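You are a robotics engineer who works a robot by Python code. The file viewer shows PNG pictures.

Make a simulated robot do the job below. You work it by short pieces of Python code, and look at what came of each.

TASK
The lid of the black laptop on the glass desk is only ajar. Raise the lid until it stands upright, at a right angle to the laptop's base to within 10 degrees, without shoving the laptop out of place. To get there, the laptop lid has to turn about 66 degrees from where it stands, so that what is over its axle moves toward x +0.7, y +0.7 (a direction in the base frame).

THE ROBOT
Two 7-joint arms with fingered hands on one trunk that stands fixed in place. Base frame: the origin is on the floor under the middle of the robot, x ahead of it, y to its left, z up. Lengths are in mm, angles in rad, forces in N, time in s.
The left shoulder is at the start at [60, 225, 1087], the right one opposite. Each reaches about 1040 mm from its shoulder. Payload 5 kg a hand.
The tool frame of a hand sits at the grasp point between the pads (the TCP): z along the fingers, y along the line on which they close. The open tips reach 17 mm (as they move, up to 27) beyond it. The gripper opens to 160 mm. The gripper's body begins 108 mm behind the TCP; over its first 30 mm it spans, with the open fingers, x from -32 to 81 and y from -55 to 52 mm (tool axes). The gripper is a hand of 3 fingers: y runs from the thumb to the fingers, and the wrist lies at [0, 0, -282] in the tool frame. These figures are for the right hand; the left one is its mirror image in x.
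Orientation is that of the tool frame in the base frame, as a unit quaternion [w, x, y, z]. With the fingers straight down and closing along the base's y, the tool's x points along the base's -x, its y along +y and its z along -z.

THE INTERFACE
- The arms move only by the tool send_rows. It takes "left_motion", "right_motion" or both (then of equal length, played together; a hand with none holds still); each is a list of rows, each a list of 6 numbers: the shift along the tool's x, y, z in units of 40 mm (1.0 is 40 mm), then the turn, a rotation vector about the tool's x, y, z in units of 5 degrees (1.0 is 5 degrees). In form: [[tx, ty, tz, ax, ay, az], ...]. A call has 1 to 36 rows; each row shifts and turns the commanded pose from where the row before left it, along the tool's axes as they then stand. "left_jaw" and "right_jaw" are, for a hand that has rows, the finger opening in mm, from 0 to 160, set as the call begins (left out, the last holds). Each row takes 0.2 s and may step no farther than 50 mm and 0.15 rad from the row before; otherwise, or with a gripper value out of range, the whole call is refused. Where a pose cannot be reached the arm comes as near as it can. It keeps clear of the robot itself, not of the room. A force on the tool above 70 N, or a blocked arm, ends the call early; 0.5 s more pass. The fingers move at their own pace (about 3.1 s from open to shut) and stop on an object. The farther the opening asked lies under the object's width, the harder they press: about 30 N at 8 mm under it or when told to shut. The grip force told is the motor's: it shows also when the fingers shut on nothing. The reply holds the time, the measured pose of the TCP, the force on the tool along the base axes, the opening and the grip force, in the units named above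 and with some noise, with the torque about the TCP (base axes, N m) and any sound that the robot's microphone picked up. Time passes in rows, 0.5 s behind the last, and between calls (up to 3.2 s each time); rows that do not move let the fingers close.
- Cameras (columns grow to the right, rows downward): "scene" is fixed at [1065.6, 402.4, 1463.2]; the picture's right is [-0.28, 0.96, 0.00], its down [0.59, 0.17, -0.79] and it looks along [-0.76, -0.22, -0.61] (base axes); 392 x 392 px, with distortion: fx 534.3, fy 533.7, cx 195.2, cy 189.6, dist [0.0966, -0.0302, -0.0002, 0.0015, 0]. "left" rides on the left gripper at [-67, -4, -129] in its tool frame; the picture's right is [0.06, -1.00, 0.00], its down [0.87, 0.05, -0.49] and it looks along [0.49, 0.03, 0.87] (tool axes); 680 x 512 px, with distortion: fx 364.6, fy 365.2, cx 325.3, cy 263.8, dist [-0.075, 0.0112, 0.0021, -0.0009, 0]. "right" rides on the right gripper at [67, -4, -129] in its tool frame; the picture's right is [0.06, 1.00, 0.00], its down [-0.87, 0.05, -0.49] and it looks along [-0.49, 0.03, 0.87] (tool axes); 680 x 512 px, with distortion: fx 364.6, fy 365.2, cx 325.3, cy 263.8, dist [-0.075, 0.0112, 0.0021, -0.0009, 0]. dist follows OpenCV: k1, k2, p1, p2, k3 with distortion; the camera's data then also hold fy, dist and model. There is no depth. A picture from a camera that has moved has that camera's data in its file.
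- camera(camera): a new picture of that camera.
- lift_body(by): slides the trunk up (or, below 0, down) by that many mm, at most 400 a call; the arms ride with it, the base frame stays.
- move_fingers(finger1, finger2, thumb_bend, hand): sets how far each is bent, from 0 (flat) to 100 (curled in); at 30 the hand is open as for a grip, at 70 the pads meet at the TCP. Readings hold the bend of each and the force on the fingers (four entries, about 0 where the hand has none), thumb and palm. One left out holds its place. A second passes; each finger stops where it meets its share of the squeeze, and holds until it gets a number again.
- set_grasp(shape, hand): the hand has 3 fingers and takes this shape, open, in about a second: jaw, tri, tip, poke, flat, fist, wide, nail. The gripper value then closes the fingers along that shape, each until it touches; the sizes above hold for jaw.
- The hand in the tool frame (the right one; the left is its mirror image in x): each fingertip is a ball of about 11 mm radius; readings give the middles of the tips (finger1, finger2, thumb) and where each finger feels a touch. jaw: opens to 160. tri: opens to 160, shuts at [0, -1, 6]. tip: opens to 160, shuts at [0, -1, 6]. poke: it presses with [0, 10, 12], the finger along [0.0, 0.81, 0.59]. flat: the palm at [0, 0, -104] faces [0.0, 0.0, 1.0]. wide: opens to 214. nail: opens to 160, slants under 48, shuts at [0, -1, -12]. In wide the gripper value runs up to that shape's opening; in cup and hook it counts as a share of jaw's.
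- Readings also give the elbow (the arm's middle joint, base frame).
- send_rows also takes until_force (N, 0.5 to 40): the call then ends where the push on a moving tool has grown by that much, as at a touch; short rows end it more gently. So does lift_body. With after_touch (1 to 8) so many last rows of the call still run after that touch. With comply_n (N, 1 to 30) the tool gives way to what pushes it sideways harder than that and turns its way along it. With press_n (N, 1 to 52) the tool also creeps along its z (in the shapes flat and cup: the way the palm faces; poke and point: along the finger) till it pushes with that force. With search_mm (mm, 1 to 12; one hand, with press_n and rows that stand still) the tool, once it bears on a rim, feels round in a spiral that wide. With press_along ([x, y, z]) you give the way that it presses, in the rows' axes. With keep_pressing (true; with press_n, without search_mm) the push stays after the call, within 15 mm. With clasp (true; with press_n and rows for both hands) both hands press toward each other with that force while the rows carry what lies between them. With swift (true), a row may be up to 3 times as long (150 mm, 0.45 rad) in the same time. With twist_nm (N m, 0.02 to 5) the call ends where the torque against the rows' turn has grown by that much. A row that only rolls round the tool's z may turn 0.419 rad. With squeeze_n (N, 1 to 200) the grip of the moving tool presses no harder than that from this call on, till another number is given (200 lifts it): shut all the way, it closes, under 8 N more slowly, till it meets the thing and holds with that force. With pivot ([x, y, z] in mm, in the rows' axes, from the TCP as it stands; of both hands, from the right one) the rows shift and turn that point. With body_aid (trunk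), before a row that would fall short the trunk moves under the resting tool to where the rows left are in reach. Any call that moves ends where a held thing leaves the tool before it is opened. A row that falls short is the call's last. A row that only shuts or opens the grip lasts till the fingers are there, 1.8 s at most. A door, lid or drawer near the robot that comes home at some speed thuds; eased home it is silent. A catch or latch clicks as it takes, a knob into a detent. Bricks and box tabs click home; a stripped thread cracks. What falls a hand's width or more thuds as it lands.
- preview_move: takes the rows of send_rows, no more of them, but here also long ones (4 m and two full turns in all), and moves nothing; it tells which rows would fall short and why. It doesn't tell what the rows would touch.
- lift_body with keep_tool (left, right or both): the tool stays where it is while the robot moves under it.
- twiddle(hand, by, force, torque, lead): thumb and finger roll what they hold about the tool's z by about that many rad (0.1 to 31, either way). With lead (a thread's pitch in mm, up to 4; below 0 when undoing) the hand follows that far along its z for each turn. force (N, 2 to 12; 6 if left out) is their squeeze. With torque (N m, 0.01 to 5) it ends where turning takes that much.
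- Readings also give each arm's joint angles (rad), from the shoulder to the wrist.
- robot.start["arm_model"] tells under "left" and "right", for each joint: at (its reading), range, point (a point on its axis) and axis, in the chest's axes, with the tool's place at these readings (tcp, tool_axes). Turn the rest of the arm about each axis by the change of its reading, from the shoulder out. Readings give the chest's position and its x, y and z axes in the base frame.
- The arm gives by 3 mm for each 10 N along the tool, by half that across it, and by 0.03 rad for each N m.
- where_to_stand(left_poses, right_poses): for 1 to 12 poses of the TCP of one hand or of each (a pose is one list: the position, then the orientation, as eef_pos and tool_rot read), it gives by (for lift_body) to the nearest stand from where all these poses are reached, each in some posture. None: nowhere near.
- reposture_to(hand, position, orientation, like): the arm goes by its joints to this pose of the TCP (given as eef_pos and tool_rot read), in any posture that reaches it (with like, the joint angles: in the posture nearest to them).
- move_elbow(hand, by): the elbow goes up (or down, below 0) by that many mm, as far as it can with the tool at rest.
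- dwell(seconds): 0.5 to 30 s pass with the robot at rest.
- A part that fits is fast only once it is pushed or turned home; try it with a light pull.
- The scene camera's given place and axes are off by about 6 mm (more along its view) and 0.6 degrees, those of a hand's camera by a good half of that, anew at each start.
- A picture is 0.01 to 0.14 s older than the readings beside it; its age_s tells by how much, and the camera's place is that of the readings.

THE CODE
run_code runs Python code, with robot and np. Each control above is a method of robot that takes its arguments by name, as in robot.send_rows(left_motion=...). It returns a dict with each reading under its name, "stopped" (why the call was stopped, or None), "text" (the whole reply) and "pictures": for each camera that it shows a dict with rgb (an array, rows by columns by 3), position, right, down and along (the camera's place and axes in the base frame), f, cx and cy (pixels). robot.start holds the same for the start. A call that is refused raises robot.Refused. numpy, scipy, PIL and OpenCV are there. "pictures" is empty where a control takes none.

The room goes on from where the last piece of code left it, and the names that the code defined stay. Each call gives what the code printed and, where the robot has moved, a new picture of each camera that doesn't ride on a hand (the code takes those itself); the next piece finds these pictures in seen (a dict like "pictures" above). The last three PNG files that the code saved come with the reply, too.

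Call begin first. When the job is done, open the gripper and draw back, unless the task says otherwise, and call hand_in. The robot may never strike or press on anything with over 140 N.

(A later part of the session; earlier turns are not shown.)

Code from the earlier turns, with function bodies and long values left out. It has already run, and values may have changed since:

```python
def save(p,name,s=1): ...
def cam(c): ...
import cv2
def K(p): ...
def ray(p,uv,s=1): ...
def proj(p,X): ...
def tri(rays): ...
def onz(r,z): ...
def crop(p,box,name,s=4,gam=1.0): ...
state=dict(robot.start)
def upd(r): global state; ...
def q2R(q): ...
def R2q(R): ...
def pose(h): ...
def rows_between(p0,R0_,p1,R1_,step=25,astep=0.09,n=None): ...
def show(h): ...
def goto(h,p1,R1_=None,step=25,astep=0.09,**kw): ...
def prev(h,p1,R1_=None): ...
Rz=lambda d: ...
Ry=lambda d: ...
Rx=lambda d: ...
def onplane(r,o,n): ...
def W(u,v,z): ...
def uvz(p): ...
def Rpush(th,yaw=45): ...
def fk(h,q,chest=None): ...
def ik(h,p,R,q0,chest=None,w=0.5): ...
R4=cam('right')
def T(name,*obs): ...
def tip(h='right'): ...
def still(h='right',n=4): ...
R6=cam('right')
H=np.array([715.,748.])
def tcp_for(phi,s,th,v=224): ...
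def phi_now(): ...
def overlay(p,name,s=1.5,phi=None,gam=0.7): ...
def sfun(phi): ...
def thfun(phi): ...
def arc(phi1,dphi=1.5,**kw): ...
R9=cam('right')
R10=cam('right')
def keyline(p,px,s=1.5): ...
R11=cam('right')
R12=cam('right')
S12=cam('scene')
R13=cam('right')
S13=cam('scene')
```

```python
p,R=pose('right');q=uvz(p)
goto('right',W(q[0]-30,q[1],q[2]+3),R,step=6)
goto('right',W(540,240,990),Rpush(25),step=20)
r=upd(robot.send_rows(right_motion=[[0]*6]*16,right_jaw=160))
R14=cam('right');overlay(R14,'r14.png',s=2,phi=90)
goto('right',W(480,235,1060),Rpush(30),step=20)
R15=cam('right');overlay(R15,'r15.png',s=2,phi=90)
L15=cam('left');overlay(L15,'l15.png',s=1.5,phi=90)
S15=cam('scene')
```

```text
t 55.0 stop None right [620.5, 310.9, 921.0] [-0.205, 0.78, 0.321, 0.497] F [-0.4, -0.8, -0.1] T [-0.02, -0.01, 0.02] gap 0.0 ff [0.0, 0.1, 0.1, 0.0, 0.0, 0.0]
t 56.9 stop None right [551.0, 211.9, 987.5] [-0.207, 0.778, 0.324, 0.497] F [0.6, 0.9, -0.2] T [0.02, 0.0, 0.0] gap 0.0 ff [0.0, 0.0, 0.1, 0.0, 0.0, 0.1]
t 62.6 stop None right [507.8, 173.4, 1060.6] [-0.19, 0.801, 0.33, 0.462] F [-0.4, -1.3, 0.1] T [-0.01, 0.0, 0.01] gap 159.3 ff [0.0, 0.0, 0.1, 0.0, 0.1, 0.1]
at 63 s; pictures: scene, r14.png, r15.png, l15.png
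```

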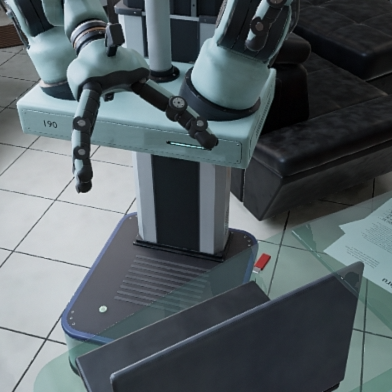

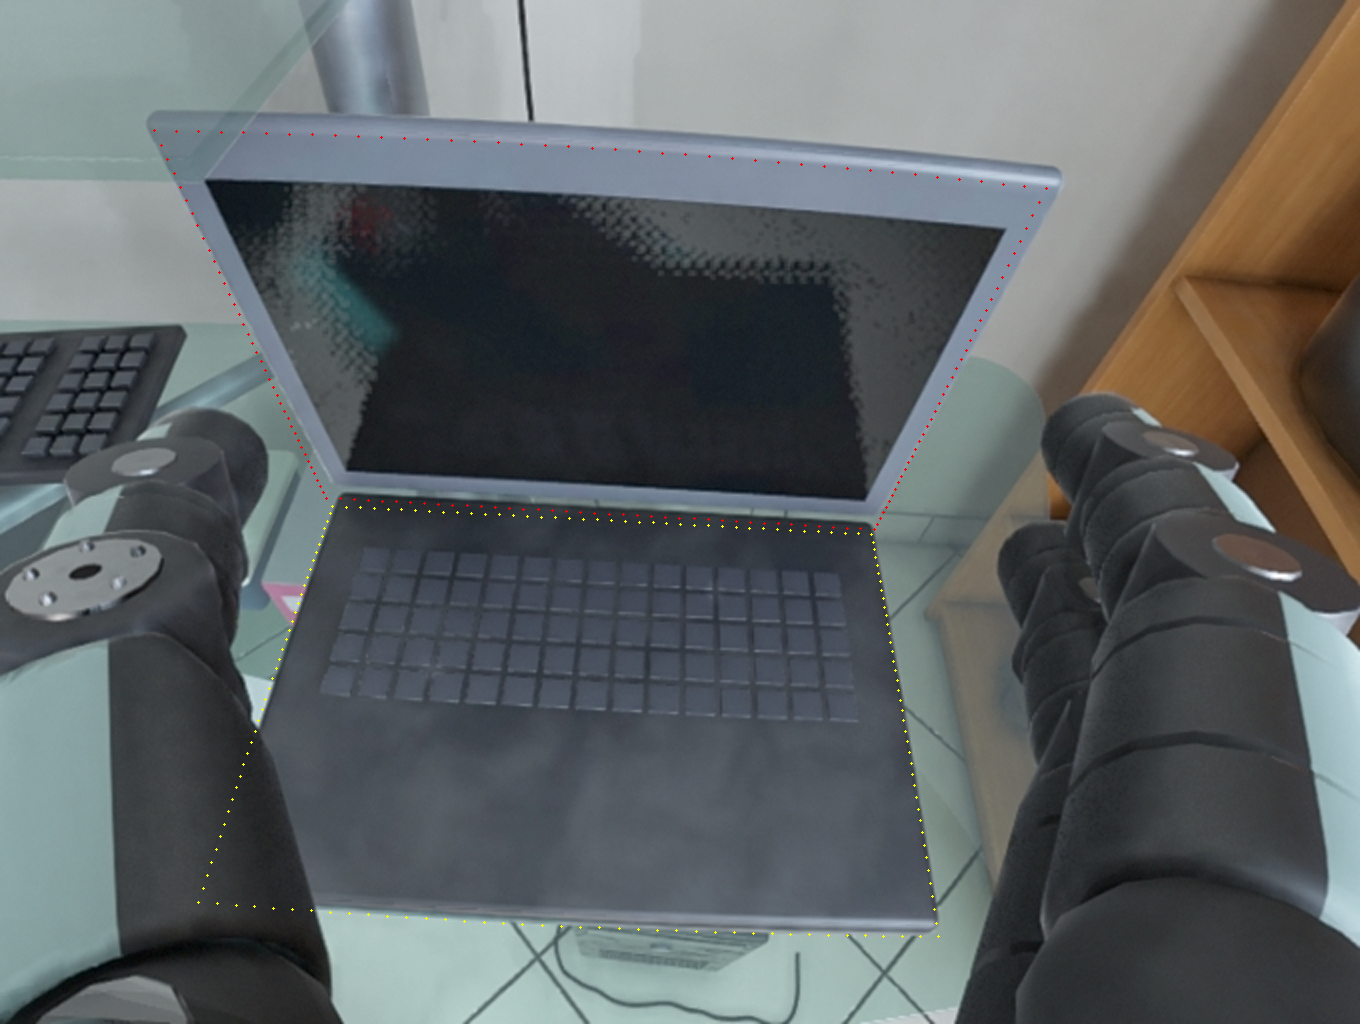

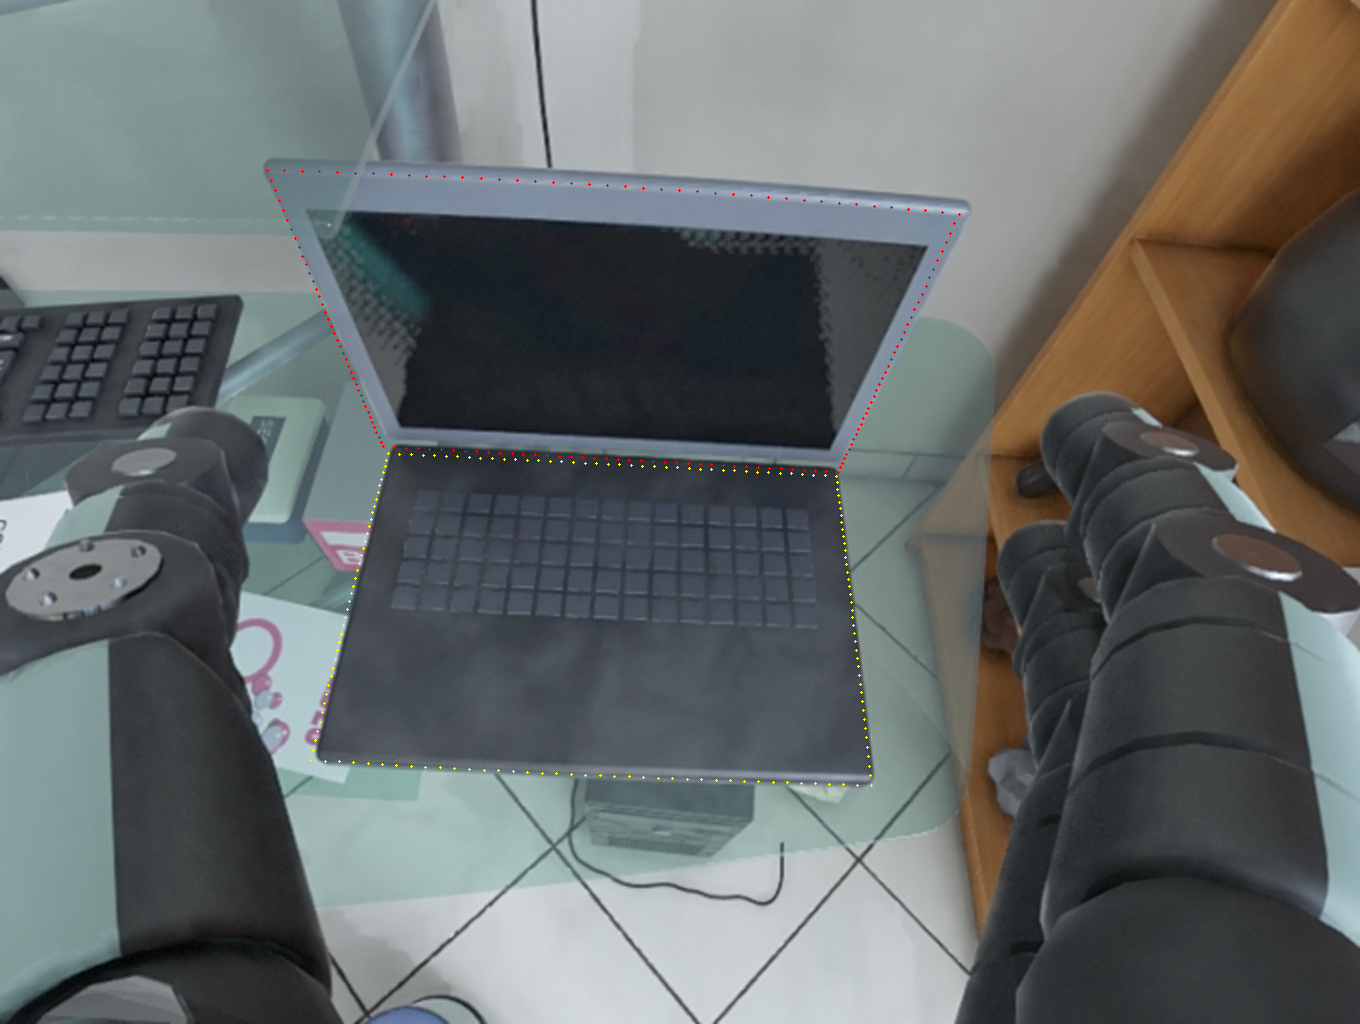

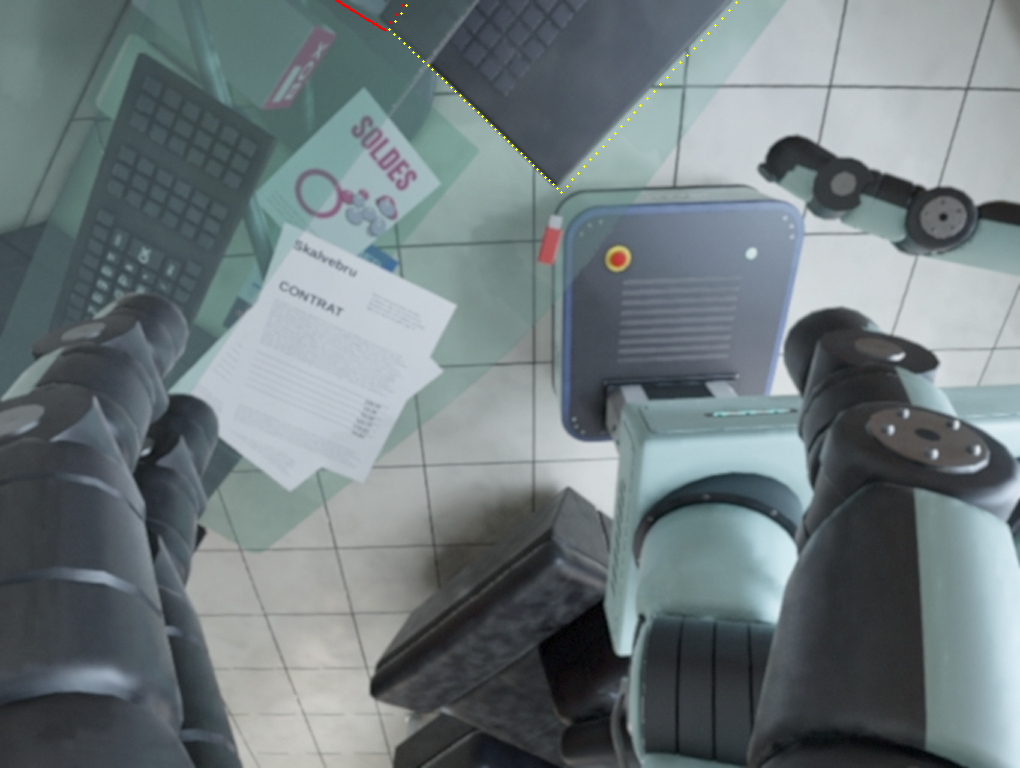

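```python
TL=T('top left',(R14,(149,120),2),(R15,(265,165),2),(S13,(906,656),2.5))
TR=T('top right',(R14,(1061,177),2),(R15,(969,207),2),(S13,(277,938),2.5))
BLo=T('bottom left',(R14,(331,484),2),(R15,(387,439),2),(S13,(856,948),2.5))
for X in (TL,TR):
    for ref,nm in ((H,'hinge model'),(uvz(BLo)[[0,2]],'lower corner')):
        d=uvz(X)[[0,2]]-ref;print(nm,round(np.degrees(np.arctan2(d[1],-d[0])),1))
print('key corners now',keyline(R15,(391,609),2),keyline(R15,(817,628),2),'before',keyline(R4,(289,368),2),keyline(R4,(947,406),2))
upd(robot.dwell(seconds=5));S16=cam('scene');R16=cam('right')
g=lambda p:cv2.GaussianBlur(cv2.cvtColor(p['rgb'],cv2.COLOR_RGB2GRAY).astype(np.float32),(0,0),1)
print('shift of lid in scene after wait',cv2.phaseCorrelate(g(S13)[250:310,320:380],g(S16)[250:310,320:380]))
overlay(R16,'r16.png',s=1.5,phi=90)
```

```text
top left [715.6  49.7 973.8] [0.7, 0.7, 0.1]
top right [714.2 388.9 976.1] [0.4, 0.3, 0.2]
bottom left [730.3  46.9 739.4] [1.7, 1.8, 0.1]
hinge model 90.1
lower corner 86.4
hinge model 89.8
lower corner 86.1
key corners now [589.9  81.2 742.6] [591.5 361.  742.6] before [589.   84.  742.6] [590.5 360.8 742.6]
shift of lid in scene after wait ((0.03935814958685313, 0.05162228377142597), 1.0022191468874613)
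at 68 s; pictures: scene, r16.png
```

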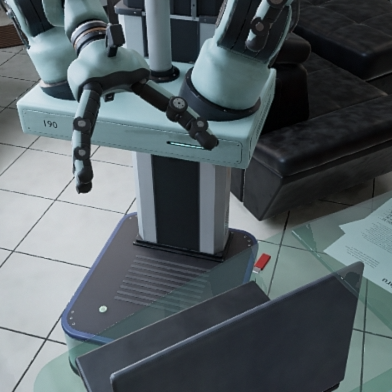

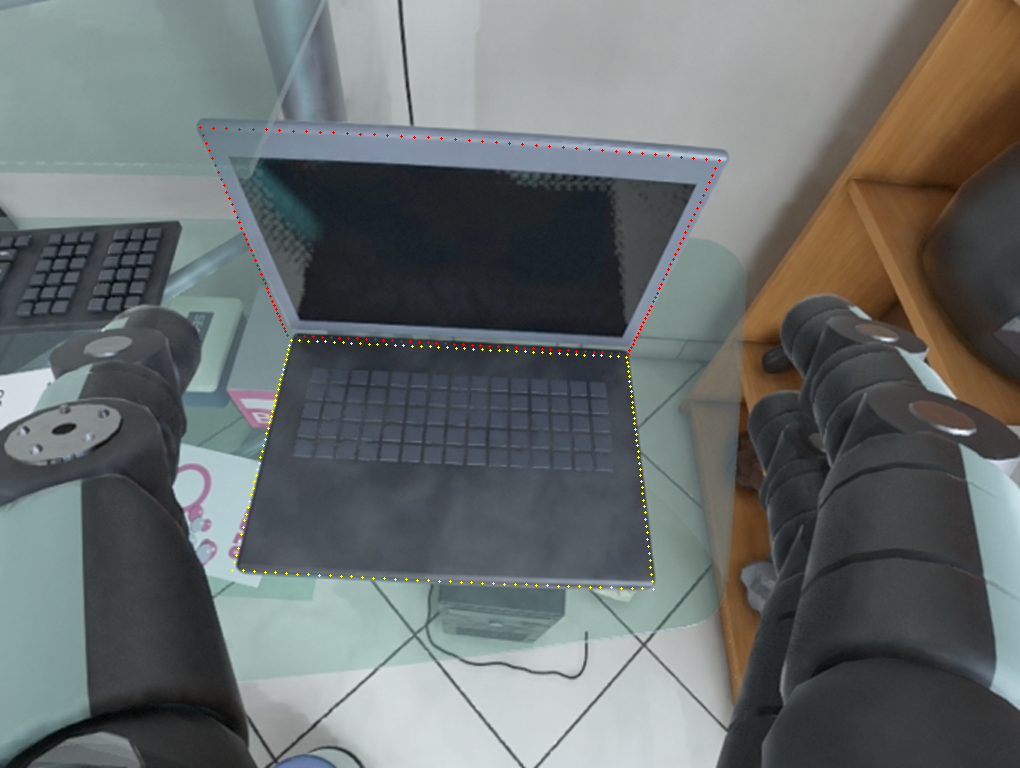

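Request:
hand_in()

```text
Handed in.
```

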